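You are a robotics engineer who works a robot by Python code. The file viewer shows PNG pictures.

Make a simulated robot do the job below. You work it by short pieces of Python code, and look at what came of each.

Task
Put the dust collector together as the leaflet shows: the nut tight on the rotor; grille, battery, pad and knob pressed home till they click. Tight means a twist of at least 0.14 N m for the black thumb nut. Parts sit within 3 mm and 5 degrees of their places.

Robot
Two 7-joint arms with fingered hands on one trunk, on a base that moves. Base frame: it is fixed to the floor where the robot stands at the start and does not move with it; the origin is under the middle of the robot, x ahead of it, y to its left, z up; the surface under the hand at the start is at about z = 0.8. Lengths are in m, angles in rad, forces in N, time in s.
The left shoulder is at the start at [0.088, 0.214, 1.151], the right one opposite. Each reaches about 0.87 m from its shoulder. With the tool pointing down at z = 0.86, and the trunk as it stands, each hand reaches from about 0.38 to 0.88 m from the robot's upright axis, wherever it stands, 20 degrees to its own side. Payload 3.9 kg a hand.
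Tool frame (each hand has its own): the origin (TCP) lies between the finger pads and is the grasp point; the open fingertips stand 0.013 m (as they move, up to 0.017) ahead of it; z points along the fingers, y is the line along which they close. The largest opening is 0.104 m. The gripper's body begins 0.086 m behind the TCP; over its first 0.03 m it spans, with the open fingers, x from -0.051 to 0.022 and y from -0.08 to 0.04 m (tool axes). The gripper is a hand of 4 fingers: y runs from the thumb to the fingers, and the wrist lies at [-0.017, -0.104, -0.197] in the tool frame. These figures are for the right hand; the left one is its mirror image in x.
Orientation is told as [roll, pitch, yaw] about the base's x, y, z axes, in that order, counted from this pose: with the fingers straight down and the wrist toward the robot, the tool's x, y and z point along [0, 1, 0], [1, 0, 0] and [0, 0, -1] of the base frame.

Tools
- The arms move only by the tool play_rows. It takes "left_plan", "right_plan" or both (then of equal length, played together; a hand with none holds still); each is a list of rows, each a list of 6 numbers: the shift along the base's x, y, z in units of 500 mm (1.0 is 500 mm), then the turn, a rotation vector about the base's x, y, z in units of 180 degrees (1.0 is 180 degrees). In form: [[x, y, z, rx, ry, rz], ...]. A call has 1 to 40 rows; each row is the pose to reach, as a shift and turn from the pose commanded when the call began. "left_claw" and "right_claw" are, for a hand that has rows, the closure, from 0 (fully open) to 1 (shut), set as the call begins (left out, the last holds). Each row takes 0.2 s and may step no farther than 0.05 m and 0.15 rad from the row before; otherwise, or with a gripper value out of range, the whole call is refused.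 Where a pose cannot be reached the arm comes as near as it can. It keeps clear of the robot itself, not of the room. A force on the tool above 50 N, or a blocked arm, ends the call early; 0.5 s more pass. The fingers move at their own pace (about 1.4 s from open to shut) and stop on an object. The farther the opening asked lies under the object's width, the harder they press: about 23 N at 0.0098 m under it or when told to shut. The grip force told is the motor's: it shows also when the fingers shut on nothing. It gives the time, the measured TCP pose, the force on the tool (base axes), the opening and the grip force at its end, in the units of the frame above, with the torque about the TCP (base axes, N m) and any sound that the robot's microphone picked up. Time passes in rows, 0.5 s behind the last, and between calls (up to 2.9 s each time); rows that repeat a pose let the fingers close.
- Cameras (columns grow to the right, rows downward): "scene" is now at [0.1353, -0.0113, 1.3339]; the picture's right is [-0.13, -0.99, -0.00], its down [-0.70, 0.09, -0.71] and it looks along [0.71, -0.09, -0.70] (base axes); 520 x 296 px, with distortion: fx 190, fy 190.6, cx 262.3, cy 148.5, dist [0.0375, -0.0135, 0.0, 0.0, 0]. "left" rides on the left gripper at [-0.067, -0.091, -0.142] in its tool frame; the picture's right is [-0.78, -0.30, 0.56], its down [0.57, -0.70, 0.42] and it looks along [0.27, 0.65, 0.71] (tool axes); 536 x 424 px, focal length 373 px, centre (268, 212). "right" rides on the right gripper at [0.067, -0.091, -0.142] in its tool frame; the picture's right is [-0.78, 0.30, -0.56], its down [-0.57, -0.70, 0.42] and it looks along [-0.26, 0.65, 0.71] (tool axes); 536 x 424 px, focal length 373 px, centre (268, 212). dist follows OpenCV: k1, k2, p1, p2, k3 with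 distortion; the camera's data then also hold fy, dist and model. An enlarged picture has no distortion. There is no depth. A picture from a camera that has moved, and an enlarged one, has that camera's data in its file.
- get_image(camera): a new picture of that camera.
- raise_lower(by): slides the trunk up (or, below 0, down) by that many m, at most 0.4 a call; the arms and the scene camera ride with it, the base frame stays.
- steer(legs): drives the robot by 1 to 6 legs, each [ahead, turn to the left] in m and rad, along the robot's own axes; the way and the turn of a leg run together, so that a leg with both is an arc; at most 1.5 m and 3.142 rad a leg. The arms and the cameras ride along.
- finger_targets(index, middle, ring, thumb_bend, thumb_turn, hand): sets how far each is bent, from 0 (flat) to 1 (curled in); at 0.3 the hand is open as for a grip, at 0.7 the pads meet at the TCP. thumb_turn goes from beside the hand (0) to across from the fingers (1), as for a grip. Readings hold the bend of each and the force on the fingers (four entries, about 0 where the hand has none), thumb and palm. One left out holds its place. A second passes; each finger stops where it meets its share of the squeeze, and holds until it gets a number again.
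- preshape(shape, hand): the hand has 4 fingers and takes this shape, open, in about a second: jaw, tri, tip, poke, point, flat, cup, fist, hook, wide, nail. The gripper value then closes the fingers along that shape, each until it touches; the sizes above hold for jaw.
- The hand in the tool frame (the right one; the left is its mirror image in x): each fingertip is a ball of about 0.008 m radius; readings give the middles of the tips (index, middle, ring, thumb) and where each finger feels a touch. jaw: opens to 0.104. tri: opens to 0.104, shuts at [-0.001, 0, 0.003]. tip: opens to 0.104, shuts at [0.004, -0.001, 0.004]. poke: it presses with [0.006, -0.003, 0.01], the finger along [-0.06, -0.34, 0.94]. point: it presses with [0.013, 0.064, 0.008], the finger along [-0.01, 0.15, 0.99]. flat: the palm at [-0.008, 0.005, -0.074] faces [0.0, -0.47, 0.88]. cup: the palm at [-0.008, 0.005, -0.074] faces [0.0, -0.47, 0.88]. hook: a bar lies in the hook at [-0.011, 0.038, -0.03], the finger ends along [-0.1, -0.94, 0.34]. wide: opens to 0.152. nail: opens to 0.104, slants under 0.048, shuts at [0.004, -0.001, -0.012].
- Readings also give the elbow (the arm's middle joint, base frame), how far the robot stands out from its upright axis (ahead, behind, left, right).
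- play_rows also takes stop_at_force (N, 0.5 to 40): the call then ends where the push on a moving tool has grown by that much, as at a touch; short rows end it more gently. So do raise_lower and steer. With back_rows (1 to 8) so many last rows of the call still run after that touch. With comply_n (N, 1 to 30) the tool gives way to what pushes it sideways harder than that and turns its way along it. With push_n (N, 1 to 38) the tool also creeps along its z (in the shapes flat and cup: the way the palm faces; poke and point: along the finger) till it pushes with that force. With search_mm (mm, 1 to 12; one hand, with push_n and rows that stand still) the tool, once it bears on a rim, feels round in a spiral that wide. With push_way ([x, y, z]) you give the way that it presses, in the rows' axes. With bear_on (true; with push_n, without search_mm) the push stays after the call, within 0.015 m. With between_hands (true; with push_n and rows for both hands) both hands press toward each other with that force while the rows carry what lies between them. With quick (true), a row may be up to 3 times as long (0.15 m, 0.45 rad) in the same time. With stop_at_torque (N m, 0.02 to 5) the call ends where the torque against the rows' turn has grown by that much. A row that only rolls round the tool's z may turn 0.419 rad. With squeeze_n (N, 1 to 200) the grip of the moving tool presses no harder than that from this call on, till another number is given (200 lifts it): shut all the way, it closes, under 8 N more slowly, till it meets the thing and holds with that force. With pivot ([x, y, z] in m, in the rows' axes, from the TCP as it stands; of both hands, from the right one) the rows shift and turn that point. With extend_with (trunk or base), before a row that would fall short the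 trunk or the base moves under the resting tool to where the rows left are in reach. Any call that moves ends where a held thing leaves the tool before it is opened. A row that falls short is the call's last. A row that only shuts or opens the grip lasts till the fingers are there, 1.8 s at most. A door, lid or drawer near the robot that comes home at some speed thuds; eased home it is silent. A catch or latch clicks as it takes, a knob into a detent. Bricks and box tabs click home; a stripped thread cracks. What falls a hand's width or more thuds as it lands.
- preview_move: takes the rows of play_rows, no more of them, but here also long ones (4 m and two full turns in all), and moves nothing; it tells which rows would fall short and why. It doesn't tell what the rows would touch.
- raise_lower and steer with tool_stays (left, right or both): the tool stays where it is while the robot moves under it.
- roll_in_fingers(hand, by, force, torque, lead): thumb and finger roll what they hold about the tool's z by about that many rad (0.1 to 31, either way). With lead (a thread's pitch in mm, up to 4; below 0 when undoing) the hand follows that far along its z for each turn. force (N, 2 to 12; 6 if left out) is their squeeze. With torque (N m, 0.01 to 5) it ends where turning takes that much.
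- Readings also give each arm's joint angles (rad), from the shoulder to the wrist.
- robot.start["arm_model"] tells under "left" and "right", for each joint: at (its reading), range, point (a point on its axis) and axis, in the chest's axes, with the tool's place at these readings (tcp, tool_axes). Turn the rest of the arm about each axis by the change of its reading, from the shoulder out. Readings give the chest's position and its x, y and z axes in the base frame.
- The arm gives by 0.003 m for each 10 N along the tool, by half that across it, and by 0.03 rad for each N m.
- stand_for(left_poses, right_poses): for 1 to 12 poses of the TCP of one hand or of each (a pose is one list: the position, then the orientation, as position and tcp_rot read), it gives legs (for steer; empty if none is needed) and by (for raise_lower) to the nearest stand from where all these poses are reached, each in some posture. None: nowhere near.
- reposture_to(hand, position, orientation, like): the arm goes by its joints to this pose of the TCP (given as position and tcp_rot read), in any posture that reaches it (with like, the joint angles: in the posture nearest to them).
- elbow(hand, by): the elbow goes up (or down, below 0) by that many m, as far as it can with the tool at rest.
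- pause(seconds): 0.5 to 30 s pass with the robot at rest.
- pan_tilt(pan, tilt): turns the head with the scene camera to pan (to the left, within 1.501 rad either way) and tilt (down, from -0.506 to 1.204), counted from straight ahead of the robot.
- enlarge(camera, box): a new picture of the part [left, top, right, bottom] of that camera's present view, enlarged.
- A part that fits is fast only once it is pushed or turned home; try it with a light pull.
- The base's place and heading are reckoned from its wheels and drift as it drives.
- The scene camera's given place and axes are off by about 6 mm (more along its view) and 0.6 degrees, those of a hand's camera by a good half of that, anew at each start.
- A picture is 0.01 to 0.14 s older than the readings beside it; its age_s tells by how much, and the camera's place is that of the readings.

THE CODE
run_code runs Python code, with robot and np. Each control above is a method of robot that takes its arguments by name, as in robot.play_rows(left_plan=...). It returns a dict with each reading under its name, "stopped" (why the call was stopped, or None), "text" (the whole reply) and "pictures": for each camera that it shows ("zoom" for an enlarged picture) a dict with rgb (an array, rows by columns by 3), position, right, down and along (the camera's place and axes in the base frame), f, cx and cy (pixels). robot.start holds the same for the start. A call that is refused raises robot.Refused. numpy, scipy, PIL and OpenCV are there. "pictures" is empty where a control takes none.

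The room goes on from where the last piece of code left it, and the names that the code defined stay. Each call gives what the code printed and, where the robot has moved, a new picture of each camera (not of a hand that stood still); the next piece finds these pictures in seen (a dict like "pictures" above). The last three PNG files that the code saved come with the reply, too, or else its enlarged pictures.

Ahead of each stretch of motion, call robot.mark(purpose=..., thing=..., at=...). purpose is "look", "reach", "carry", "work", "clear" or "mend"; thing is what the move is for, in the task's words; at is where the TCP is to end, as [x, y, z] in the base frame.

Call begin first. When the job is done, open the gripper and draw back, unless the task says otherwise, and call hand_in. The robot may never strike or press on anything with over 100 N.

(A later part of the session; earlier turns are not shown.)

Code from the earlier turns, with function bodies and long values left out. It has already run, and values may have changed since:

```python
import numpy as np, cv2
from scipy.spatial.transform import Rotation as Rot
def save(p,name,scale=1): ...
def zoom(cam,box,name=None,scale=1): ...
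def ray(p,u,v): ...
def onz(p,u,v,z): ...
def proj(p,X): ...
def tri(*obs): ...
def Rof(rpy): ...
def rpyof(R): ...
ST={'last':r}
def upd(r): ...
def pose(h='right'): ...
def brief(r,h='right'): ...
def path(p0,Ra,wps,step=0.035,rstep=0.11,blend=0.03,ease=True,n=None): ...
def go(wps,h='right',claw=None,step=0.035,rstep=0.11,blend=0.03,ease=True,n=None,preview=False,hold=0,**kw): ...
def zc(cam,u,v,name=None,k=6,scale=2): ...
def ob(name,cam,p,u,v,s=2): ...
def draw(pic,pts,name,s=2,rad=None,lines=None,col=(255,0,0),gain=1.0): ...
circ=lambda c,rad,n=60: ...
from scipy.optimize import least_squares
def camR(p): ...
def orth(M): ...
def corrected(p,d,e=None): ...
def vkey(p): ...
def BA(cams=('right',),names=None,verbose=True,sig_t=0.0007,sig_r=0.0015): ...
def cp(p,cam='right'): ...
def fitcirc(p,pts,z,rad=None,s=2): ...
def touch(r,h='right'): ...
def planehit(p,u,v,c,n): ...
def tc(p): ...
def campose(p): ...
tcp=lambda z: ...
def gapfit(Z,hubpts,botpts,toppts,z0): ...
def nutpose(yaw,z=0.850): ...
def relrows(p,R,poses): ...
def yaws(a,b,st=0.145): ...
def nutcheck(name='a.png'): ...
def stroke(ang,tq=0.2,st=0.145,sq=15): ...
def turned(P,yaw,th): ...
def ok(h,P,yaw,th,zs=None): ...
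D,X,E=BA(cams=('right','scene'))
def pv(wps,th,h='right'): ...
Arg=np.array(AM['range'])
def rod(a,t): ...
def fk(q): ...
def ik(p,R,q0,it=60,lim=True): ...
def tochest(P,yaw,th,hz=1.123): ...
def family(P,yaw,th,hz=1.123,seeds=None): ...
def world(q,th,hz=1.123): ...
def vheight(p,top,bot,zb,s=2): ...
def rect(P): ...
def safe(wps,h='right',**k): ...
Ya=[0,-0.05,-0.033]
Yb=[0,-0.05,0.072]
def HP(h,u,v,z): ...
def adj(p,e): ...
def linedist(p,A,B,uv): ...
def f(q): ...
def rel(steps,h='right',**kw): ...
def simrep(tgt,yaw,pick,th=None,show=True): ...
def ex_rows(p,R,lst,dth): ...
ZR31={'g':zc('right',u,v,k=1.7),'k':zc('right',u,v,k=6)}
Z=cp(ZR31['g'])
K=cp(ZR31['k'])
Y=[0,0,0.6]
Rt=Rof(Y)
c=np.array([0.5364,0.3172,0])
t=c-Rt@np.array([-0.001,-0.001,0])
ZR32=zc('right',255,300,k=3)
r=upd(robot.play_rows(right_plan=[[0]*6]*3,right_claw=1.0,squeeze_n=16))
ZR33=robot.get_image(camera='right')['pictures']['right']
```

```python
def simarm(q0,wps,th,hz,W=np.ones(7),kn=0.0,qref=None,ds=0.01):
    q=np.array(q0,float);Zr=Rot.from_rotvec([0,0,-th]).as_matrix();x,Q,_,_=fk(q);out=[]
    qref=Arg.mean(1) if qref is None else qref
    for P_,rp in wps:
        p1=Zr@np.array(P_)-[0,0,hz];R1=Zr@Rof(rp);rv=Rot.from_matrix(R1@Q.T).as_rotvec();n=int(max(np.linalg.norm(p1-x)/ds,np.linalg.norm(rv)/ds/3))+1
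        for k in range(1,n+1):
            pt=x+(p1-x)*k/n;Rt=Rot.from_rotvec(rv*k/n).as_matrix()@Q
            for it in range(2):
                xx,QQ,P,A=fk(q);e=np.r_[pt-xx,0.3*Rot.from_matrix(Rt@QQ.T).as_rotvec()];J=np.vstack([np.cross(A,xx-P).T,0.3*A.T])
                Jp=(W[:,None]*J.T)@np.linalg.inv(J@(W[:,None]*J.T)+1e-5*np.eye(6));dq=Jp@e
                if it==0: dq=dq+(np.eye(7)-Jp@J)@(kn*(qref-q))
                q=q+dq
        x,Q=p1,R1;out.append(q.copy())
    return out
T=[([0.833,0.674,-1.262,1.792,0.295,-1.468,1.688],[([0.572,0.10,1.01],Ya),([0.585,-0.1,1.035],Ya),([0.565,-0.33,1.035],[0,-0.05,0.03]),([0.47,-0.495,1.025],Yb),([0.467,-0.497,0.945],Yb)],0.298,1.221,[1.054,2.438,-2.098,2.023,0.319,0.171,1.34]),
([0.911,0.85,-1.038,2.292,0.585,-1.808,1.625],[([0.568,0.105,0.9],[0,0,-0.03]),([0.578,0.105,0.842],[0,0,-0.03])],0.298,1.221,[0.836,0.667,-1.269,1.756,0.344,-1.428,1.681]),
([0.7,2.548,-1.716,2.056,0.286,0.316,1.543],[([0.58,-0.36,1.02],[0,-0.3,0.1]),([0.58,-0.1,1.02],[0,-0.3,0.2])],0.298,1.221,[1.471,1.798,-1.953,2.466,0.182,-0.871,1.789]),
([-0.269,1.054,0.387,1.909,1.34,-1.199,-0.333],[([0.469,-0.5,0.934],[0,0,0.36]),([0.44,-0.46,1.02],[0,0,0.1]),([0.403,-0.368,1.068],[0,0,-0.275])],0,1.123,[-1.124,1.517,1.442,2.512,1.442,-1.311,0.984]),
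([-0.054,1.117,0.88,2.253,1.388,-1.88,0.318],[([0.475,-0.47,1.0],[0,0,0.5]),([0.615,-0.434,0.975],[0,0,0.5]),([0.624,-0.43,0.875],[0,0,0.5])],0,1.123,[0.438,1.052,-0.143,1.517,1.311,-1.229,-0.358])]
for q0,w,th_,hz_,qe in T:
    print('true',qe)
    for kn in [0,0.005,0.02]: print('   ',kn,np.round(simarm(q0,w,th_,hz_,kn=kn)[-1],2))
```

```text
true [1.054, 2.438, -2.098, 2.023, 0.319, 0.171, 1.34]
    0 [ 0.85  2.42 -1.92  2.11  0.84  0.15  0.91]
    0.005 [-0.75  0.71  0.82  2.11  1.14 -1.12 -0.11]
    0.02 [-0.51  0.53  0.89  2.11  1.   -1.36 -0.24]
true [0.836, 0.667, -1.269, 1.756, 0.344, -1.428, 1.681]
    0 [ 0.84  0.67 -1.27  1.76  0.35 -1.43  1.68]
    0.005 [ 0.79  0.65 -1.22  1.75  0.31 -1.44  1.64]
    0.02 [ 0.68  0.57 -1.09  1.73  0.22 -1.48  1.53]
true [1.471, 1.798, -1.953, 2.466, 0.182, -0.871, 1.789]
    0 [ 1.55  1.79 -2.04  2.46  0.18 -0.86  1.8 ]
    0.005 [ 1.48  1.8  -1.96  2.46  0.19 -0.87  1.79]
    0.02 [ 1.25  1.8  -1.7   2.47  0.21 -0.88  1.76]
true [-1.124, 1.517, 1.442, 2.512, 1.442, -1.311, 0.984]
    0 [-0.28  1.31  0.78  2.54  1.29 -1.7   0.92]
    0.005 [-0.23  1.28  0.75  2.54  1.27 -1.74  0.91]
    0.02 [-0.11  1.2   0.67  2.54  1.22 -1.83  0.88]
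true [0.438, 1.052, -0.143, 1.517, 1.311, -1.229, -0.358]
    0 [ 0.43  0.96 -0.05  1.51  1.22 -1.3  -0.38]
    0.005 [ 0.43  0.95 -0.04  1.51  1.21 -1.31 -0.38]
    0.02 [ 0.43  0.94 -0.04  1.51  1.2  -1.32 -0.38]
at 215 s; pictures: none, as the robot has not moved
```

```python
def swivel(q,th,hz,dz):
    q=np.array(q,float);z0=fk(q)[2][3][2];x0,Q0,_,_=fk(q)
    for i in range(400):
        x,Q,P,A=fk(q)
        if abs(P[3][2]-z0-dz)<0.002: break
        J=np.vstack([np.cross(A,x-P).T,0.3*A.T]);nv=np.linalg.svd(J)[2][-1]
        g=np.cross(A[:3],P[3]-P[:3])[:,2]@nv[:3];q=q+0.01*nv*np.sign(g*(z0+dz-P[3][2]));q,_=ik(x0,Q0,q,5,False)
    return q
def show(qs,th,hz):
    for q in qs:
        x,Q,P=world(q,th,hz);m=np.minimum(q-Arg[:,0],Arg[:,1]-q)
        print('    ',np.round(x,2),np.round(q,2),'elbow',np.round(P[3],2),'margin',round(m.min(),2),'j',m.argmin()+1)
q0=np.array(ST['last']['right_joint angles']);hz=1.222
for dz in [0,-0.12]:
  qa=swivel(q0,0.646,hz,dz) if dz else q0
  qs=simarm(qa,[([0.53,0.31,0.9],[0,0,0.6]),([0.50,0.2,1.03],[0,0,0.6])],0.646,hz);print('dz',dz);show([qa]+qs,0.646,hz)
  for th_ in [0.3,0.0]:
    print('  th',th_)
    w=[([0.56,-0.33,1.035],[0,0,0.5]),([0.47,-0.49,1.02],[0,0,0.67]),([0.466,-0.497,0.90],[0,0,0.67]),([0.47,-0.47,1.0],[0,0,0.67]),([0.62,-0.25,1.03],[0,0,0.67]),([0.63,-0.21,0.85],[0,0,0.67])]
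    show(simarm(qs[-1],w,th_,hz),th_,hz)
```

```text
dz 0
     [0.54 0.32 0.82] [ 1.34  0.74 -1.91  1.65  0.56 -0.87  1.86] elbow [ 0.48 -0.05  1.2 ] margin 0.66 j 3
     [0.53 0.31 0.9 ] [ 1.49  0.88 -1.87  1.86  0.71 -0.97  1.78] elbow [ 0.49 -0.08  1.25] margin 0.65 j 4
     [0.5  0.2  1.03] [ 1.7   1.4  -1.82  2.4   0.88 -1.09  1.65] elbow [ 0.47 -0.21  1.33] margin 0.11 j 4
  th 0.3
     [ 0.56 -0.33  1.04] [ 1.69  2.31 -1.92  2.21  1.71 -0.7  -0.05] elbow [ 0.14 -0.46  1.3 ] margin 0.26 j 2
     [ 0.47 -0.49  1.02] [ 1.82  2.58 -2.    1.88  2.11 -1.06 -0.89] elbow [ 0.07 -0.46  1.27] margin -0.02 j 2
     [ 0.47 -0.5   0.9 ] [ 1.95  2.5  -2.4   1.75  2.14 -0.82 -1.1 ] elbow [ 0.1  -0.46  1.25] margin 0.07 j 2
     [ 0.47 -0.47  1.  ] [ 1.8   2.59 -2.04  1.95  2.09 -0.97 -0.87] elbow [ 0.07 -0.46  1.27] margin -0.02 j 2
     [ 0.62 -0.25  1.03] [ 1.77  1.98 -1.98  2.07  1.77 -0.64 -0.06] elbow [ 0.23 -0.45  1.32] margin 0.45 j 4
     [ 0.63 -0.21  0.85] [ 1.25  1.6  -1.99  1.87  0.92 -0.12  0.72] elbow [ 0.32 -0.41  1.27] margin 0.57 j 3
  th 0.0
     [ 0.56 -0.33  1.04] [ 1.72  1.76 -1.88  2.07  1.71 -0.61  0.08] elbow [ 0.15 -0.49  1.33] margin 0.44 j 4
     [ 0.47 -0.49  1.02] [ 1.7   2.04 -1.93  1.84  2.29 -0.85 -0.87] elbow [ 0.07 -0.5   1.32] margin 0.52 j 2
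     [ 0.47 -0.5   0.9 ] [ 1.54  1.83 -2.1   1.68  2.6  -0.6  -1.23] elbow [ 0.13 -0.5   1.31] margin 0.26 j 5
     [ 0.47 -0.47  1.  ] [ 1.7   2.03 -1.97  1.9   2.25 -0.77 -0.83] elbow [ 0.07 -0.5   1.32] margin 0.53 j 2
     [ 0.62 -0.25  1.03] [ 1.78  1.43 -1.92  1.86  1.89 -0.57 -0.05] elbow [ 0.24 -0.45  1.34] margin 0.65 j 3
     [ 0.63 -0.21  0.85] [ 1.51  1.09 -2.09  1.67  1.34 -0.15  0.44] elbow [ 0.31 -0.4   1.27] margin 0.47 j 3
dz -0.12
     [0.54 0.32 0.82] [ 0.84  0.67 -1.28  1.61  0.36 -1.11  1.4 ] elbow [ 0.45 -0.1   1.08] margin 0.9 j 6
     [0.53 0.31 0.9 ] [ 0.91  0.78 -1.19  1.82  0.49 -1.28  1.36] elbow [ 0.47 -0.11  1.11] margin 0.69 j 4
     [0.5  0.2  1.03] [ 0.86  1.21 -0.92  2.37  0.76 -1.47  1.36] elbow [ 0.47 -0.22  1.18] margin 0.14 j 4
  th 0.3
     [ 0.56 -0.33  1.04] [ 0.76  2.3  -1.11  2.19  2.14 -0.46 -0.21] elbow [ 0.16 -0.43  1.38] margin 0.26 j 2
     [ 0.47 -0.49  1.02] [ 1.14  2.43 -1.65  1.83  2.63 -0.85 -1.18] elbow [ 0.11 -0.44  1.36] margin 0.13 j 2
     [ 0.47 -0.5   0.9 ] [ 1.25  2.21 -2.02  1.68  2.82 -0.66 -1.49] elbow [ 0.16 -0.46  1.33] margin 0.05 j 5
     [ 0.47 -0.47  1.  ] [ 1.12  2.43 -1.66  1.9   2.62 -0.76 -1.16] elbow [ 0.11 -0.44  1.36] margin 0.14 j 2
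     [ 0.62 -0.25  1.03] [ 0.89  1.98 -1.09  2.06  1.88 -0.61 -0.07] elbow [ 0.23 -0.45  1.33] margin 0.45 j 4
     [ 0.63 -0.21  0.85] [ 0.66  1.59 -1.25  1.9   1.17 -0.33  0.37] elbow [ 0.3  -0.43  1.23] margin 0.62 j 4
  th 0.0
     [ 0.56 -0.33  1.04] [ 0.66  1.7  -0.7   2.05  1.62 -0.79  0.1 ] elbow [ 0.14 -0.5   1.27] margin 0.46 j 4
     [ 0.47 -0.49  1.02] [ 0.53  2.05 -0.83  1.79  2.53 -0.8  -0.98] elbow [ 0.08 -0.49  1.34] margin 0.33 j 5
     [ 0.47 -0.5   0.9 ] [ 0.44  1.84 -0.92  1.71  2.46 -0.63 -1.1 ] elbow [ 0.11 -0.5   1.29] margin 0.4 j 5
     [ 0.47 -0.47  1.  ] [ 0.52  2.04 -0.84  1.86  2.49 -0.72 -0.93] elbow [ 0.08 -0.49  1.34] margin 0.37 j 5
     [ 0.62 -0.25  1.03] [ 0.9   1.34 -0.83  1.85  1.52 -0.96  0.02] elbow [ 0.23 -0.47  1.22] margin 0.66 j 4
     [ 0.63 -0.21  0.85] [ 0.75  1.05 -1.03  1.66  1.18 -0.7   0.08] elbow [ 0.25 -0.44  1.13] margin 0.86 j 4
at 215 s; pictures: none, as the robot has not moved
```

```python
w=[([0.57,-0.15,1.03],[0,0,0.4]),([0.56,-0.33,1.03],[0,0,0.6]),([0.47,-0.49,1.02],[0,0,0.67]),([0.466,-0.497,0.90],[0,0,0.67]),([0.47,-0.47,1.0],[0,0,0.67]),([0.62,-0.25,1.03],[0,0,0.67]),([0.63,-0.21,0.85],[0,0,0.67])]
qL=simarm(q0,[([0.535,0.315,0.87],[0,0,0.6])],0.646,hz)[-1]
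o=family([0.51,0.2,1.02],0.6,0.646,hz)
for j2 in [0.45,0.65,0.85]:
    q1=min(o,key=lambda a:abs(a[1]-j2))[:7];print('j2',j2)
    for s in [0.25,0.5,0.75,1]:
        x,Q,P=world(qL+(q1-qL)*s,0.646,hz);print('  ',np.round(x,3),np.round(rpyof(Q),2),'elbow',np.round(P[3],2))
    show([q1]+simarm(q1,w,0.3,hz),0.3,hz)
```

```text
j2 0.45
   [0.437 0.355 0.898] [ 0.01 -0.01  0.81] elbow [ 0.48 -0.06  1.16]
   [0.408 0.36  0.959] [ 0.03 -0.06  0.87] elbow [ 0.45 -0.07  1.1 ]
   [0.446 0.313 1.01 ] [ 0.04 -0.08  0.79] elbow [ 0.42 -0.1   1.04]
   [0.51 0.2  1.02] [-0.   0.   0.6] elbow [ 0.37 -0.13  0.99]
     [0.55 0.02 1.02] [ 0.4   0.44 -0.42  2.23  0.21 -1.84  0.73] elbow [ 0.3  -0.25  0.99] margin 0.17 j 6
     [ 0.57 -0.15  1.03] [ 0.15  0.58  0.11  2.31  0.61 -1.74  0.28] elbow [ 0.25 -0.32  0.99] margin 0.2 j 4
     [ 0.56 -0.33  1.03] [-0.    0.66  0.64  2.12  1.05 -1.77 -0.29] elbow [ 0.21 -0.37  1.01] margin 0.24 j 6
     [ 0.47 -0.49  1.02] [-0.18  0.7   1.07  1.91  1.28 -1.91 -0.72] elbow [ 0.16 -0.4   1.02] margin 0.09 j 6
     [ 0.47 -0.5   0.9 ] [-0.24  0.54  0.96  1.8   1.15 -1.71 -0.94] elbow [ 0.13 -0.37  0.99] margin 0.29 j 6
     [ 0.47 -0.47  1.  ] [-0.2   0.63  1.03  1.97  1.25 -1.88 -0.71] elbow [ 0.15 -0.39  1.01] margin 0.13 j 6
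     [ 0.62 -0.25  1.03] [ 0.2   0.68  0.39  2.    0.96 -1.71 -0.23] elbow [ 0.27 -0.35  1.01] margin 0.3 j 6
     [ 0.63 -0.21  0.85] [ 0.05  0.49  0.16  1.82  0.74 -1.31 -0.37] elbow [ 0.22 -0.31  0.97] margin 0.7 j 4
j2 0.65
   [0.464 0.333 0.893] [0.03 0.03 0.71] elbow [ 0.48 -0.08  1.18]
   [0.443 0.325 0.94 ] [0.06 0.01 0.75] elbow [ 0.47 -0.1   1.13]
   [0.466 0.283 0.987] [ 0.05 -0.    0.71] elbow [ 0.45 -0.14  1.08]
   [0.51 0.2  1.02] [-0.  -0.   0.6] elbow [ 0.42 -0.18  1.04]
     [0.55 0.02 1.02] [ 0.49  0.74 -0.54  2.28  0.45 -1.74  0.98] elbow [ 0.33 -0.31  1.04] margin 0.24 j 4
     [ 0.57 -0.15  1.03] [ 0.06  0.94  0.06  2.34  0.82 -1.51  0.5 ] elbow [ 0.24 -0.4   1.05] margin 0.18 j 4
     [ 0.56 -0.33  1.03] [-0.21  0.9   0.61  2.12  1.25 -1.52 -0.19] elbow [ 0.18 -0.43  1.06] margin 0.39 j 4
     [ 0.47 -0.49  1.02] [-0.42  0.82  1.02  1.91  1.47 -1.7  -0.68] elbow [ 0.11 -0.43  1.06] margin 0.31 j 6
     [ 0.47 -0.5   0.9 ] [-0.43  0.67  0.86  1.81  1.34 -1.52 -0.88] elbow [ 0.09 -0.41  1.03] margin 0.49 j 6
     [ 0.47 -0.47  1.  ] [-0.43  0.77  0.98  1.97  1.43 -1.66 -0.66] elbow [ 0.1  -0.42  1.05] margin 0.35 j 6
     [ 0.62 -0.25  1.03] [ 0.06  0.97  0.3   2.01  1.18 -1.47 -0.1 ] elbow [ 0.25 -0.41  1.07] margin 0.5 j 4
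     [ 0.63 -0.21  0.85] [-0.    0.76 -0.    1.83  0.9  -1.12 -0.2 ] elbow [ 0.22 -0.37  1.01] margin 0.68 j 4
j2 0.85
   [0.477 0.323 0.893] [0.04 0.04 0.67] elbow [ 0.49 -0.09  1.19]
   [0.46  0.311 0.936] [0.07 0.04 0.7 ] elbow [ 0.48 -0.12  1.14]
   [0.477 0.271 0.981] [0.06 0.02 0.67] elbow [ 0.46 -0.15  1.1 ]
   [0.51 0.2  1.02] [ 0.  -0.   0.6] elbow [ 0.44 -0.19  1.08]
     [0.55 0.02 1.02] [ 0.56  0.88 -0.62  2.3   0.55 -1.66  1.09] elbow [ 0.35 -0.33  1.08] margin 0.22 j 4
     [ 0.57 -0.15  1.03] [ 0.02  1.15  0.03  2.34  0.92 -1.36  0.61] elbow [ 0.24 -0.43  1.11] margin 0.17 j 4
     [ 0.56 -0.33  1.03] [-0.33  1.03  0.62  2.12  1.35 -1.38 -0.16] elbow [ 0.16 -0.45  1.09] margin 0.4 j 4
     [ 0.47 -0.49  1.02] [-0.54  0.89  1.01  1.9   1.56 -1.59 -0.67] elbow [ 0.09 -0.45  1.09] margin 0.42 j 6
     [ 0.47 -0.5   0.9 ] [-0.53  0.75  0.82  1.81  1.44 -1.42 -0.86] elbow [ 0.08 -0.42  1.05] margin 0.59 j 6
     [ 0.47 -0.47  1.  ] [-0.55  0.84  0.96  1.97  1.52 -1.54 -0.65] elbow [ 0.09 -0.44  1.07] margin 0.46 j 6
     [ 0.62 -0.25  1.03] [-0.01  1.14  0.26  2.01  1.29 -1.32 -0.05] elbow [ 0.24 -0.44  1.11] margin 0.5 j 4
     [ 0.63 -0.21  0.85] [-0.01  0.92 -0.11  1.84  0.98 -1.   -0.11] elbow [ 0.23 -0.4   1.04] margin 0.67 j 4
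at 215 s; pictures: none, as the robot has not moved
```

```python
robot.mark(purpose="carry",thing="grille",at=[0.466,-0.497,0.90])
r=rel([[0,0,0.003],[0,0,0.012],[-0.001,-0.001,0.028],[-0.002,-0.002,0.044],[-0.002,-0.002,0.053]])
ZR34=robot.get_image(camera='right')['pictures']['right'];draw(ZR34,[],'a.png',gain=1.4)
if r['right_gripper_force']>5 and r['stopped'] is None and r['right_finger_gap']>0.008:
    q1=min(o,key=lambda a:abs(a[1]-0.72))[:7];print(q1)
    r=upd(robot.reposture_to(hand="right",position=[0.51,0.2,1.02],orientation=[0,0,0.6],like=q1.tolist()));brief(r);touch(r)
    r=upd(robot.steer(legs=[[0,-0.346]]));brief(r);print(r['robot x, y, heading'])
```

```text
t 216.4 stopped: None
  position [0.5357, 0.3155, 0.8725]; tcp_rot [-0.001, -0.007, 0.604]; ft_force [0.2, 0.1, -1.6]; moment [0.0, 0.05, 0.01]; finger_gap 0.0092; gripper_force 16.2; finger forces [8.9, 7.1, 0.0, 0.0, 16.0, 0.1]; joint angles [1.443, 0.831, -1.881, 1.787, 0.649, -0.934, 1.808]; elbow [0.4878, -0.0688, 1.2313]
  | right joints allow a turn about the tool's z of: [2.094, -1.047]
  | chest position: [0.0005, -0.0007, 1.221]
['right_fingertips: [[0.0083, 0.0136, 0.0039], [-0.011, 0.0062, 0.0044], [-0.0297, -0.0052, -0.0646], [0.0003, -0.0146, 0.0034]]', 'right_touch: [[0.0059, 0.0087, 0.0008], [-0.007, 0.0046, 0.0043], -, [0.0013, -0.0121, 0.0006]]']
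[ 0.4907003   0.73807789 -0.5434683   2.27642436  0.44667164 -1.73548557  0.98145644]
t 219.6 stopped: None
  position [0.5099, 0.1994, 1.02]; tcp_rot [0.004, 0.003, 0.604]; ft_force [-0.8, -0.3, -1.7]; moment [-0.03, 0.01, 0.02]; finger_gap 0.0094; gripper_force 16.2; finger forces [10.5, 6.5, 0.0, 0.0, 16.8, 0.1]; joint angles [0.487, 0.723, -0.536, 2.272, 0.442, -1.738, 0.967]; elbow [0.415, -0.1734, 1.0392]
  | chest position: [0.0005, -0.0, 1.2218]
['right_fingertips: [[0.0082, 0.0127, 0.003], [-0.011, 0.0062, 0.0044], [-0.0297, -0.0052, -0.0646], [-0.0001, -0.0152, 0.0025]]', 'right_touch: [[0.0054, 0.0085, 0.0018], [-0.0066, 0.0047, 0.0038], -, [0.0025, -0.012, 0.0017]]']
t 221.7 stopped: None
  position [0.5474, 0.0197, 1.0192]; tcp_rot [0.001, 0.002, 0.265]; ft_force [-0.6, 0.3, -1.5]; moment [0.0, 0.03, 0.0]; finger_gap 0.0093; gripper_force 16.3; finger forces [10.6, 6.4, 0.0, 0.0, 15.7, 0.0]; joint angles [0.489, 0.723, -0.538, 2.272, 0.44, -1.74, 0.967]; elbow [0.3332, -0.3018, 1.0376]
  | chest position: [0.0006, -0.0, 1.2218]
[0.0006, 0.0007, 0.306]
at 222 s; pictures: scene, right, left, a.png
```

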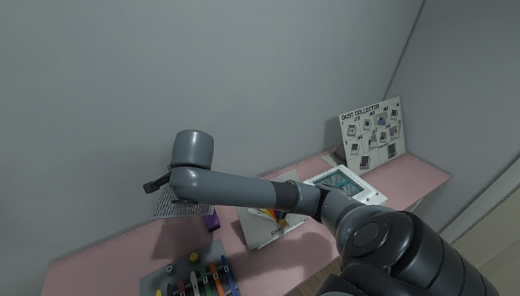

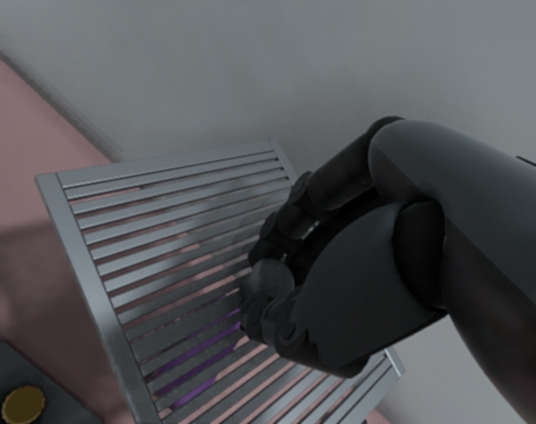

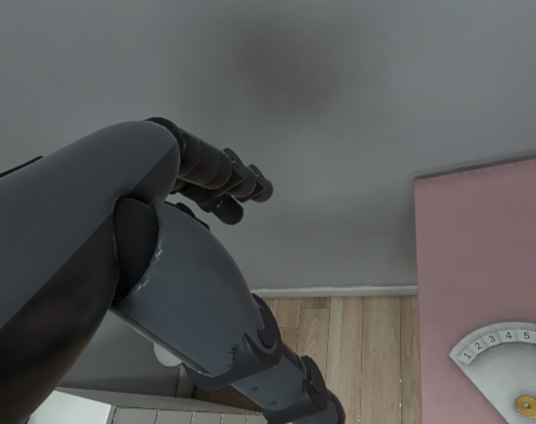

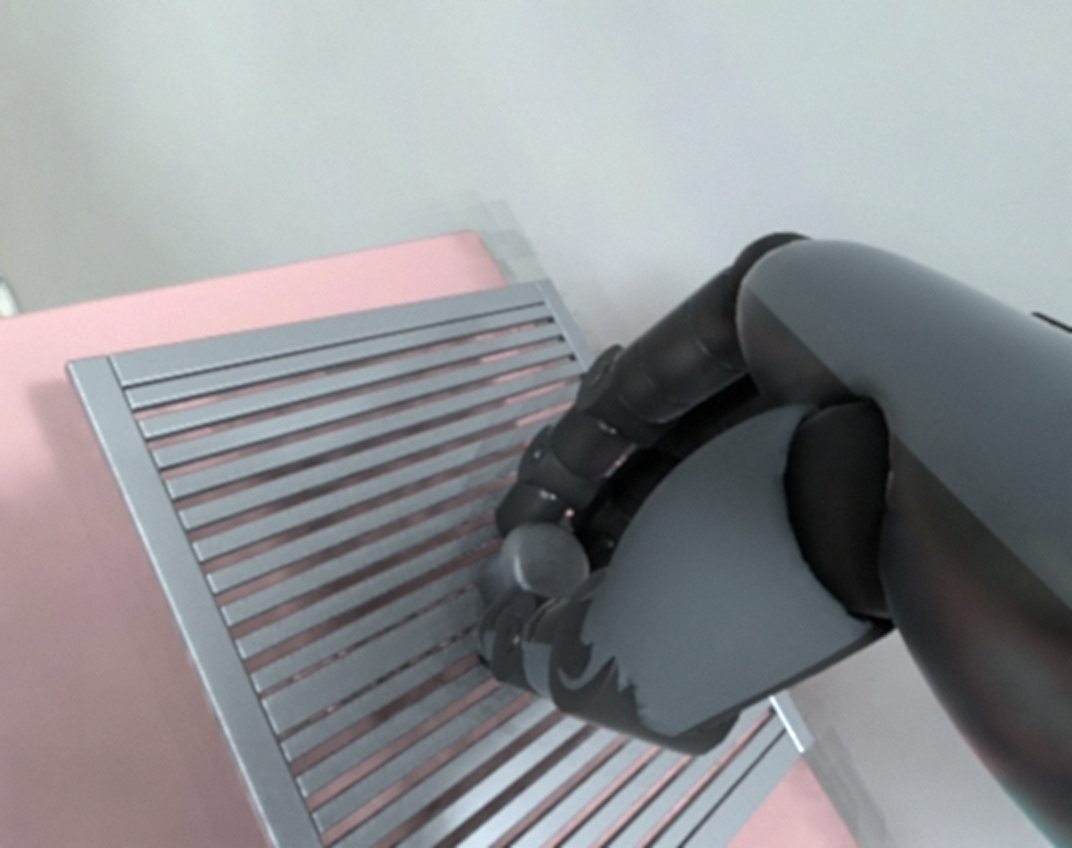

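```python
Yb=[0,0,0.675]
r=safe([([0.565,-0.15,1.025],[0,0,0.42]),([0.555,-0.33,1.025],[0,0,0.6]),([0.47,-0.49,1.015],Yb),([0.466,-0.497,0.932],Yb)],step=0.033,blend=0.04);touch(r)
R35=robot.get_image(camera='right')['pictures']['right'];draw(R35,[],'a.png',gain=1.1)
Z7={'z':zoom('scene',[305,160,380,215],'c.png',2.5)}
```

```text
t 226.3 stopped: None
  position [0.4659, -0.4974, 0.9318]; tcp_rot [-0.005, -0.001, 0.669]; ft_force [0.7, 0.1, -1.7]; moment [0.01, 0.01, -0.01]; finger_gap 0.009; gripper_force 15.8; finger forces [11.2, 4.6, 0.1, 0.0, 16.2, 0.0]; joint angles [-0.445, 0.703, 0.915, 1.848, 1.374, -1.571, -0.831]; elbow [0.0951, -0.4117, 1.0357]
  | right joints allow a turn about the tool's z of: [4.712, -2.618]
  | chest position: [0.0006, -0.0005, 1.2218]
['right_fingertips: [[0.0086, 0.0124, 0.004], [-0.0103, 0.0056, 0.0042], [-0.0297, -0.0052, -0.0646], [-0.0001, -0.0152, 0.0025]]', 'right_touch: [[0.0064, 0.0084, 0.0027], [-0.0072, 0.0039, 0.0074], -, [0.0006, -0.0125, 0.0027]]']
at 226 s; pictures: scene, right, a.png, c.png
```

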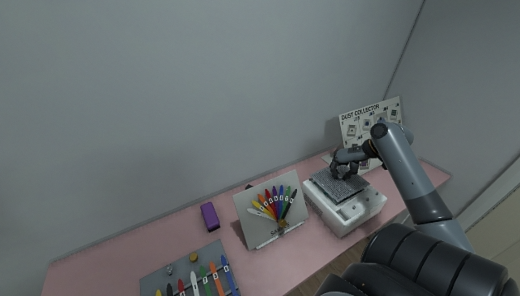

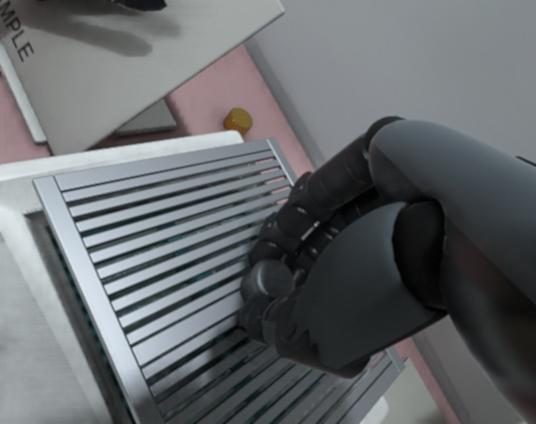

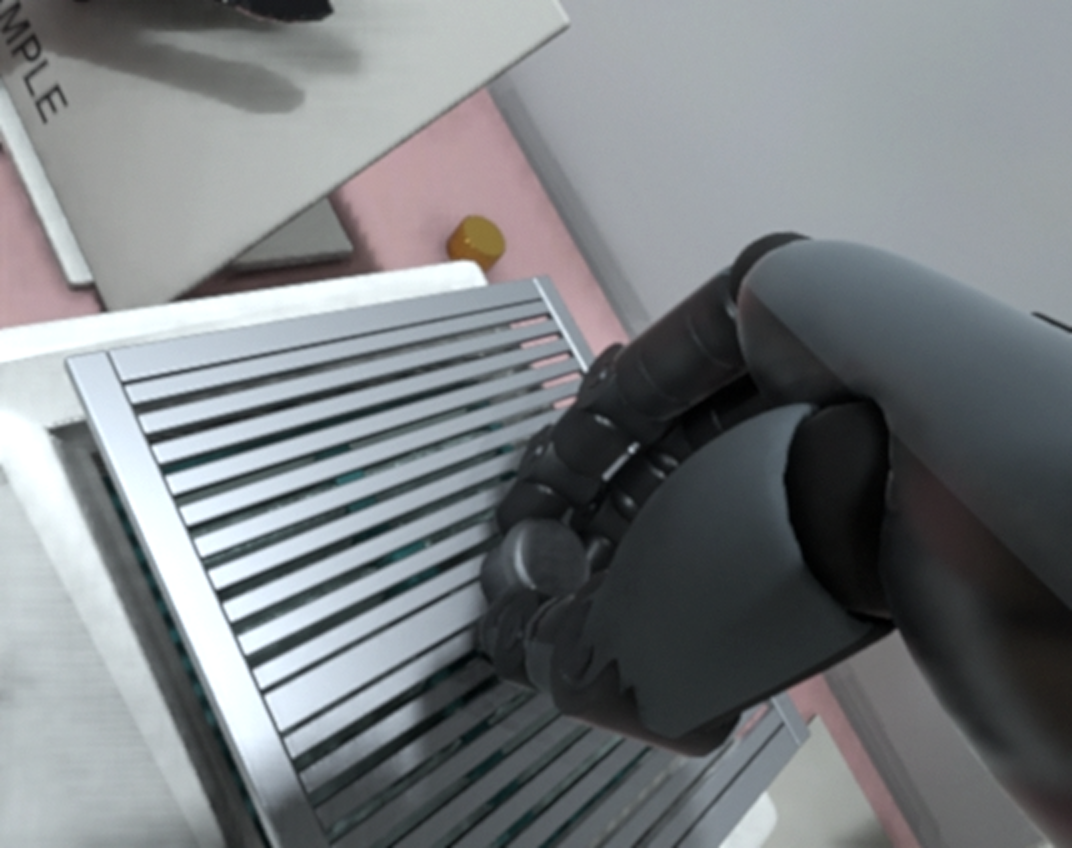

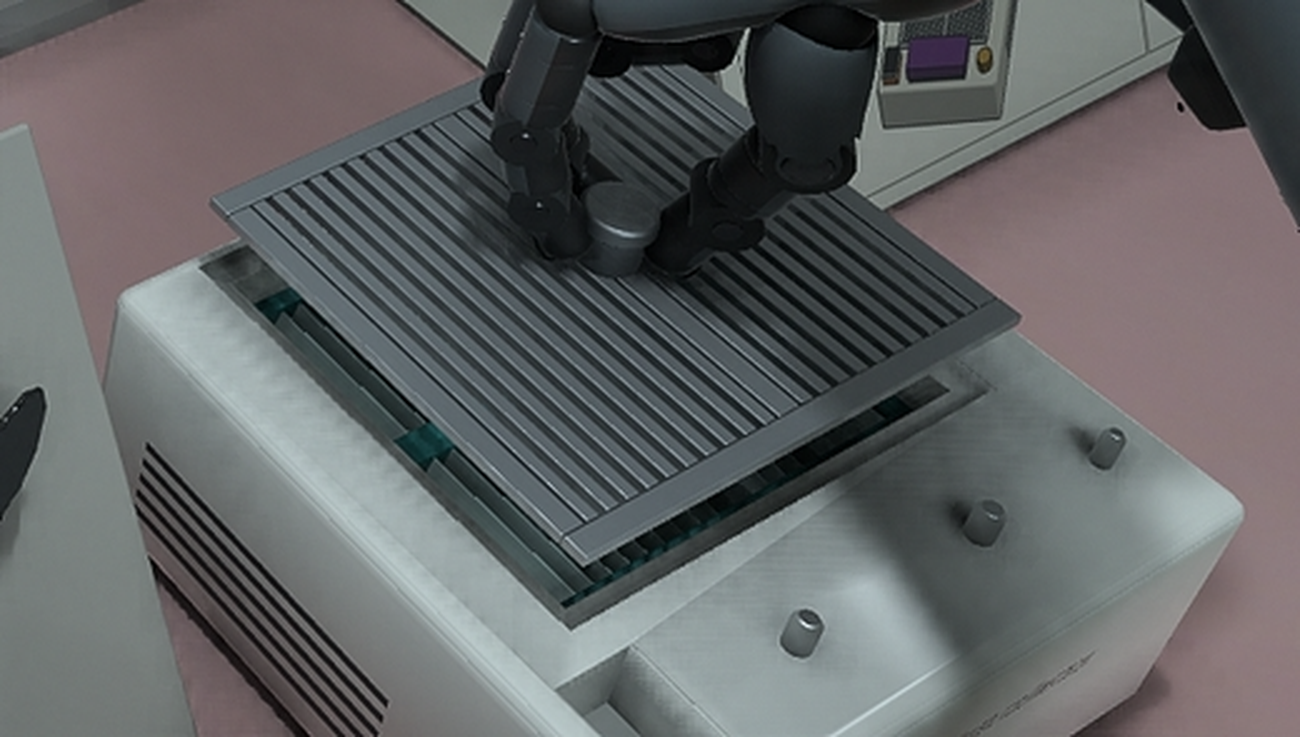

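```python
ZR35={'fl':zoom('right',[0,160,100,239]),'bl':zc('right',260,140),'br':zc('right',390,375),'f':zoom('right',[60,345,160,424])}
draw(ZR35['fl'],[],'a.png');draw(ZR35['bl'],[],'b.png');draw(ZR35['br'],[],'c.png',gain=1.3)
```

```text
at 226 s; pictures: a.png, b.png, c.png
```

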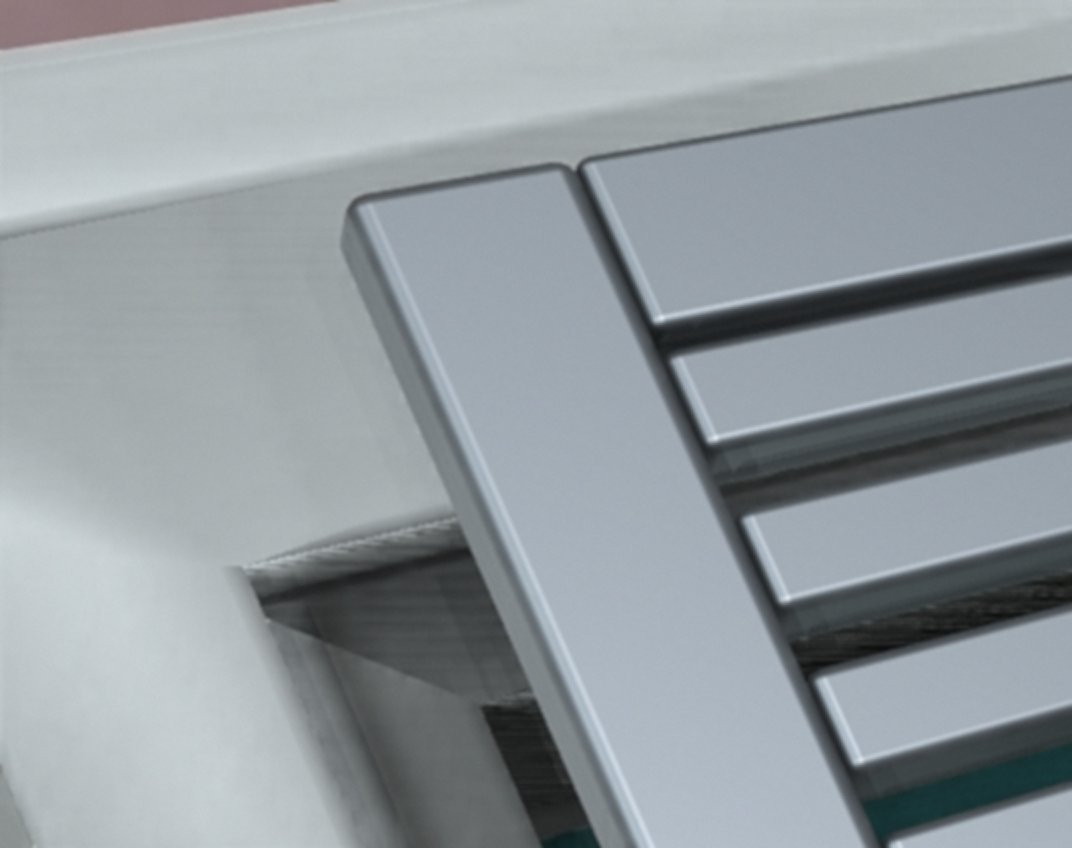

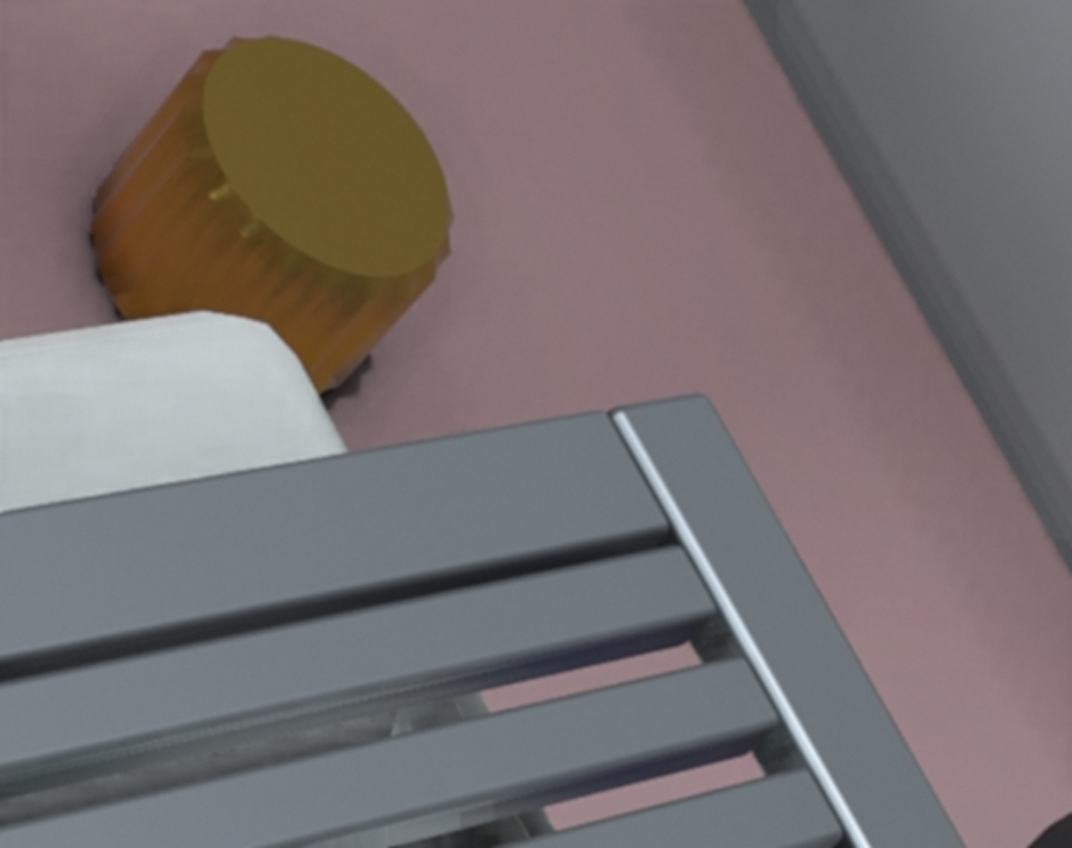

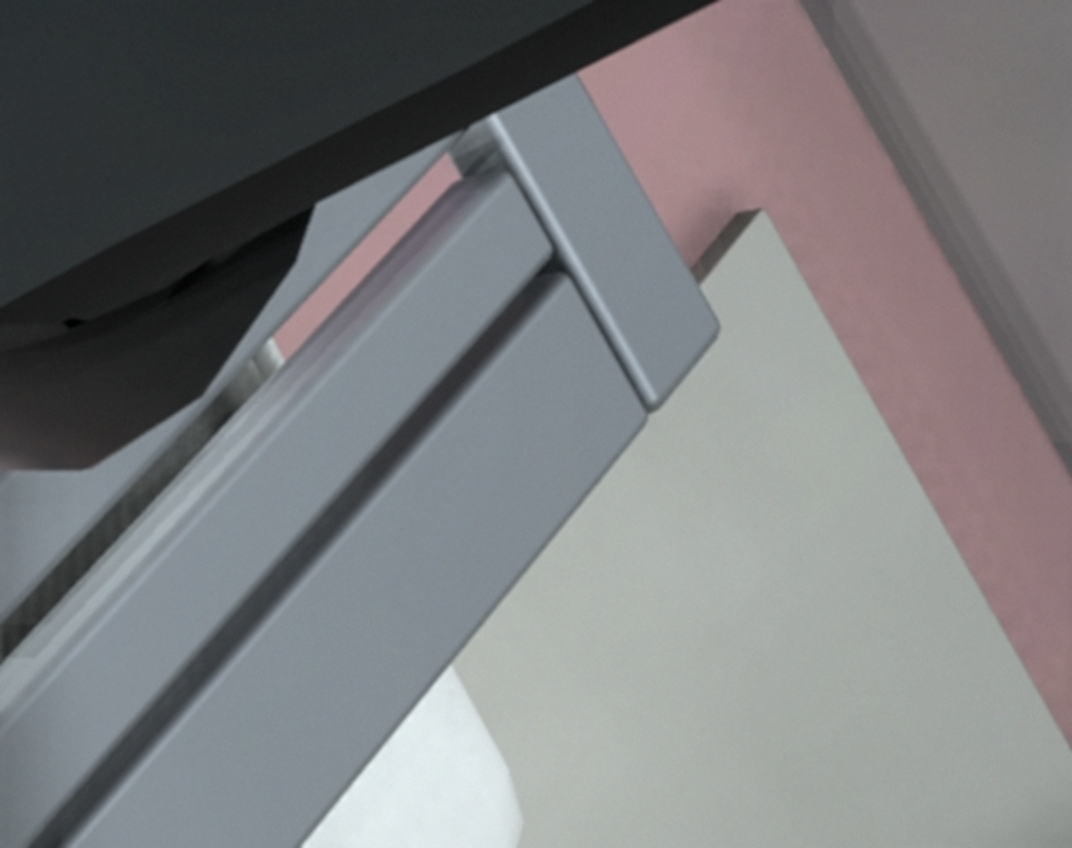

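```python
Zs=cp(Z7['z'],'scene');A_=cp(ZR35['fl']);B_=cp(ZR35['bl']);C_=cp(ZR35['br'])
oa,ob_,ha,hb=0.0721,0.0813,0.0649,0.0745
H0=np.array([0.4657,-0.4967,0.073])
def toH(Pw,h=H0):
    d=np.array(Pw)[:2]-h[:2];return (d[0]*np.cos(h[2])+d[1]*np.sin(h[2]),-d[0]*np.sin(h[2])+d[1]*np.cos(h[2]),Pw[2])
KN=toH(X['knob'])
def f(q):
    h=q[:3];e=q[3:9];c=q[9:12];Rf=Rot.from_euler('xyz',q[12:15]).as_matrix();ga,gb,dz=q[15:18]
    S=adj(Zs,e);o=[]
    for P_,uv in [((oa,ob_,.888+dz),(198,267)),((-oa,ob_,.888+dz),(569,631)),((-ha,hb,.884+dz),(566,608)),((-oa,-ob_,.888+dz),(991,389)),((-ha,-hb,.884+dz),(950,390))]: o+=list((proj(S,HP(h,*P_))*2.5-uv)/2.5)
    o+=list((proj(A_,HP(h,-oa,ob_,.888+dz))*2-(240,567))/5)+list((proj(A_,HP(h,-ha,hb,.884+dz))*2-(481,707))/5)
    o+=list((proj(B_,HP(h,*KN)+[0,0,dz])*2-(328,160))/15)
    F=lambda a,b,z=0:c+Rf@[a,b,z]
    for P_,uv in [((ga,gb),(208,199)),((-ga,gb),(587,560)),((-ga,-gb),(1022,317))]: o+=list((proj(S,F(*P_))*2.5-uv)/2.5)
    o+=list((proj(A_,F(-ga,gb))*2-(346,200))/5)+list((proj(B_,F(ga,gb))*2-(707,393))/5)+list((proj(C_,F(ga,-gb))*2-(722,328))/5)
    o+=[linedist(A_,F(-ga,gb),F(-ga,0),np.array([622,846])/2)/2.5,linedist(C_,F(ga,-gb),F(0,-gb),np.array([303,846])/2)/2.5]
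    o+=list(e/np.array([.003]*3+[.004]*3))+list((q[15:18]-[0.0707,0.0805,0])/[.0005,.0005,.001])+list((h-[0.465,-0.497,0.072])/[.004,.004,.008])
    return np.array(o)
s=least_squares(f,np.r_[0.465,-0.497,0.072,np.zeros(6),0.465,-0.497,0.917,0,0,0.07,0.0707,0.0805,0],x_scale=0.001)
sd=np.sqrt(np.diag(np.linalg.inv(s.jac.T@s.jac)))
print('house',s.x[:3],sd[:3]);print('grille',s.x[9:15],sd[9:15]);print(s.x[15:],s.x[3:9]);print(np.round(s.fun,1))
FIT2=s.x.copy();print(pose()[0],campose(R35)[0])
```

```text
house [ 0.46535191 -0.49771196  0.0720506 ] [0.00025439 0.00032624 0.00297534]
grille [ 0.46545839 -0.4961357   0.91947721 -0.01606564 -0.00420872  0.06384235] [0.00040084 0.00024351 0.0005358  0.00381585 0.00483668 0.00261889]
[0.07116576 0.08096478 0.00180054] [ 0.00168689 -0.00106071 -0.00003401 -0.00002747 -0.00102906 -0.00119786]
[-0.2  0.3  0.5 -0.1 -0.6  0.3  0.4  0.2 -0.4  0.4  0.4  0.9 -0.2 -0.8 -0.6  0.4  0.9 -0.2 -0.5 -0.6 -0.1 -0.5 -0.6  0.2 -0.1  0.1  0.5  0.4  0.5 -0.8  0.6 -0.4 -0.  -0.  -0.3 -0.3  0.9  0.9  1.8
  0.1 -0.2  0. ]
[ 0.4659 -0.4974  0.9318] [ 0.46628374 -0.49725963  0.93339285]
at 226 s; pictures: none, as the robot has not moved
```

```python
dx,dy,dr=-0.0001,-0.0018,np.array([0.016,0.004,0.008])
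st=[[dx/2,dy/2,-0.005,*(dr/2)]]+[[dx,dy,-z,*dr] for z in [0.010,0.015,0.019,0.022,0.024,0.026,0.028,0.030,0.032,0.034]]
r=rel(st,stop_at_force=3)
R36=robot.get_image(camera='right')['pictures']['right'];print(campose(R36)[0])
ZR36={'fl':zoom('right',[0,160,100,239],'a.png',2),'bl':zc('right',260,140,'b.png'),'br':zc('right',390,375)}
Z8={'z':zoom('scene',[305,160,380,215],'c.png',2.5)}
```

```text
t 229.0 stopped: stopped in row 11 (right hand): the force on the tool changed by as much as was asked; the commanded pose now lies on the row's line, as far along as the tool got
  position [0.4654, -0.5005, 0.9029]; tcp_rot [0.018, -0.006, 0.679]; ft_force [-0.8, -0.3, -2.7]; moment [-0.09, 0.02, 0.02]; finger_gap 0.0092; gripper_force 16.2; finger forces [12.8, 4.6, 0.0, 0.0, 17.0, 0.0]; joint angles [-0.431, 0.686, 0.876, 1.782, 1.368, -1.543, -0.888]; elbow [0.0953, -0.4106, 1.0305]
  | right joints allow a turn about the tool's z of: [4.712, -2.443]
  | chest position: [0.0006, -0.0005, 1.2217]
  | heard: snap
  | stopped in row 11 (right hand): the force on the tool changed by as much as was asked; the commanded pose now lies on the row's line, as far along as the tool got
['right_fingertips: [[0.0079, 0.013, 0.0038], [-0.011, 0.0078, 0.0027], [-0.0297, -0.0052, -0.0646], [-0.0001, -0.0152, 0.0025]]', 'right_touch: [[0.0061, 0.0087, 0.0018], [-0.0071, 0.0048, 0.0092], -, [0.0006, -0.0119, 0.0024]]']
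[ 0.4660042  -0.49981047  0.90271654]
at 229 s; pictures: scene, right, a.png, b.png, c.png
```

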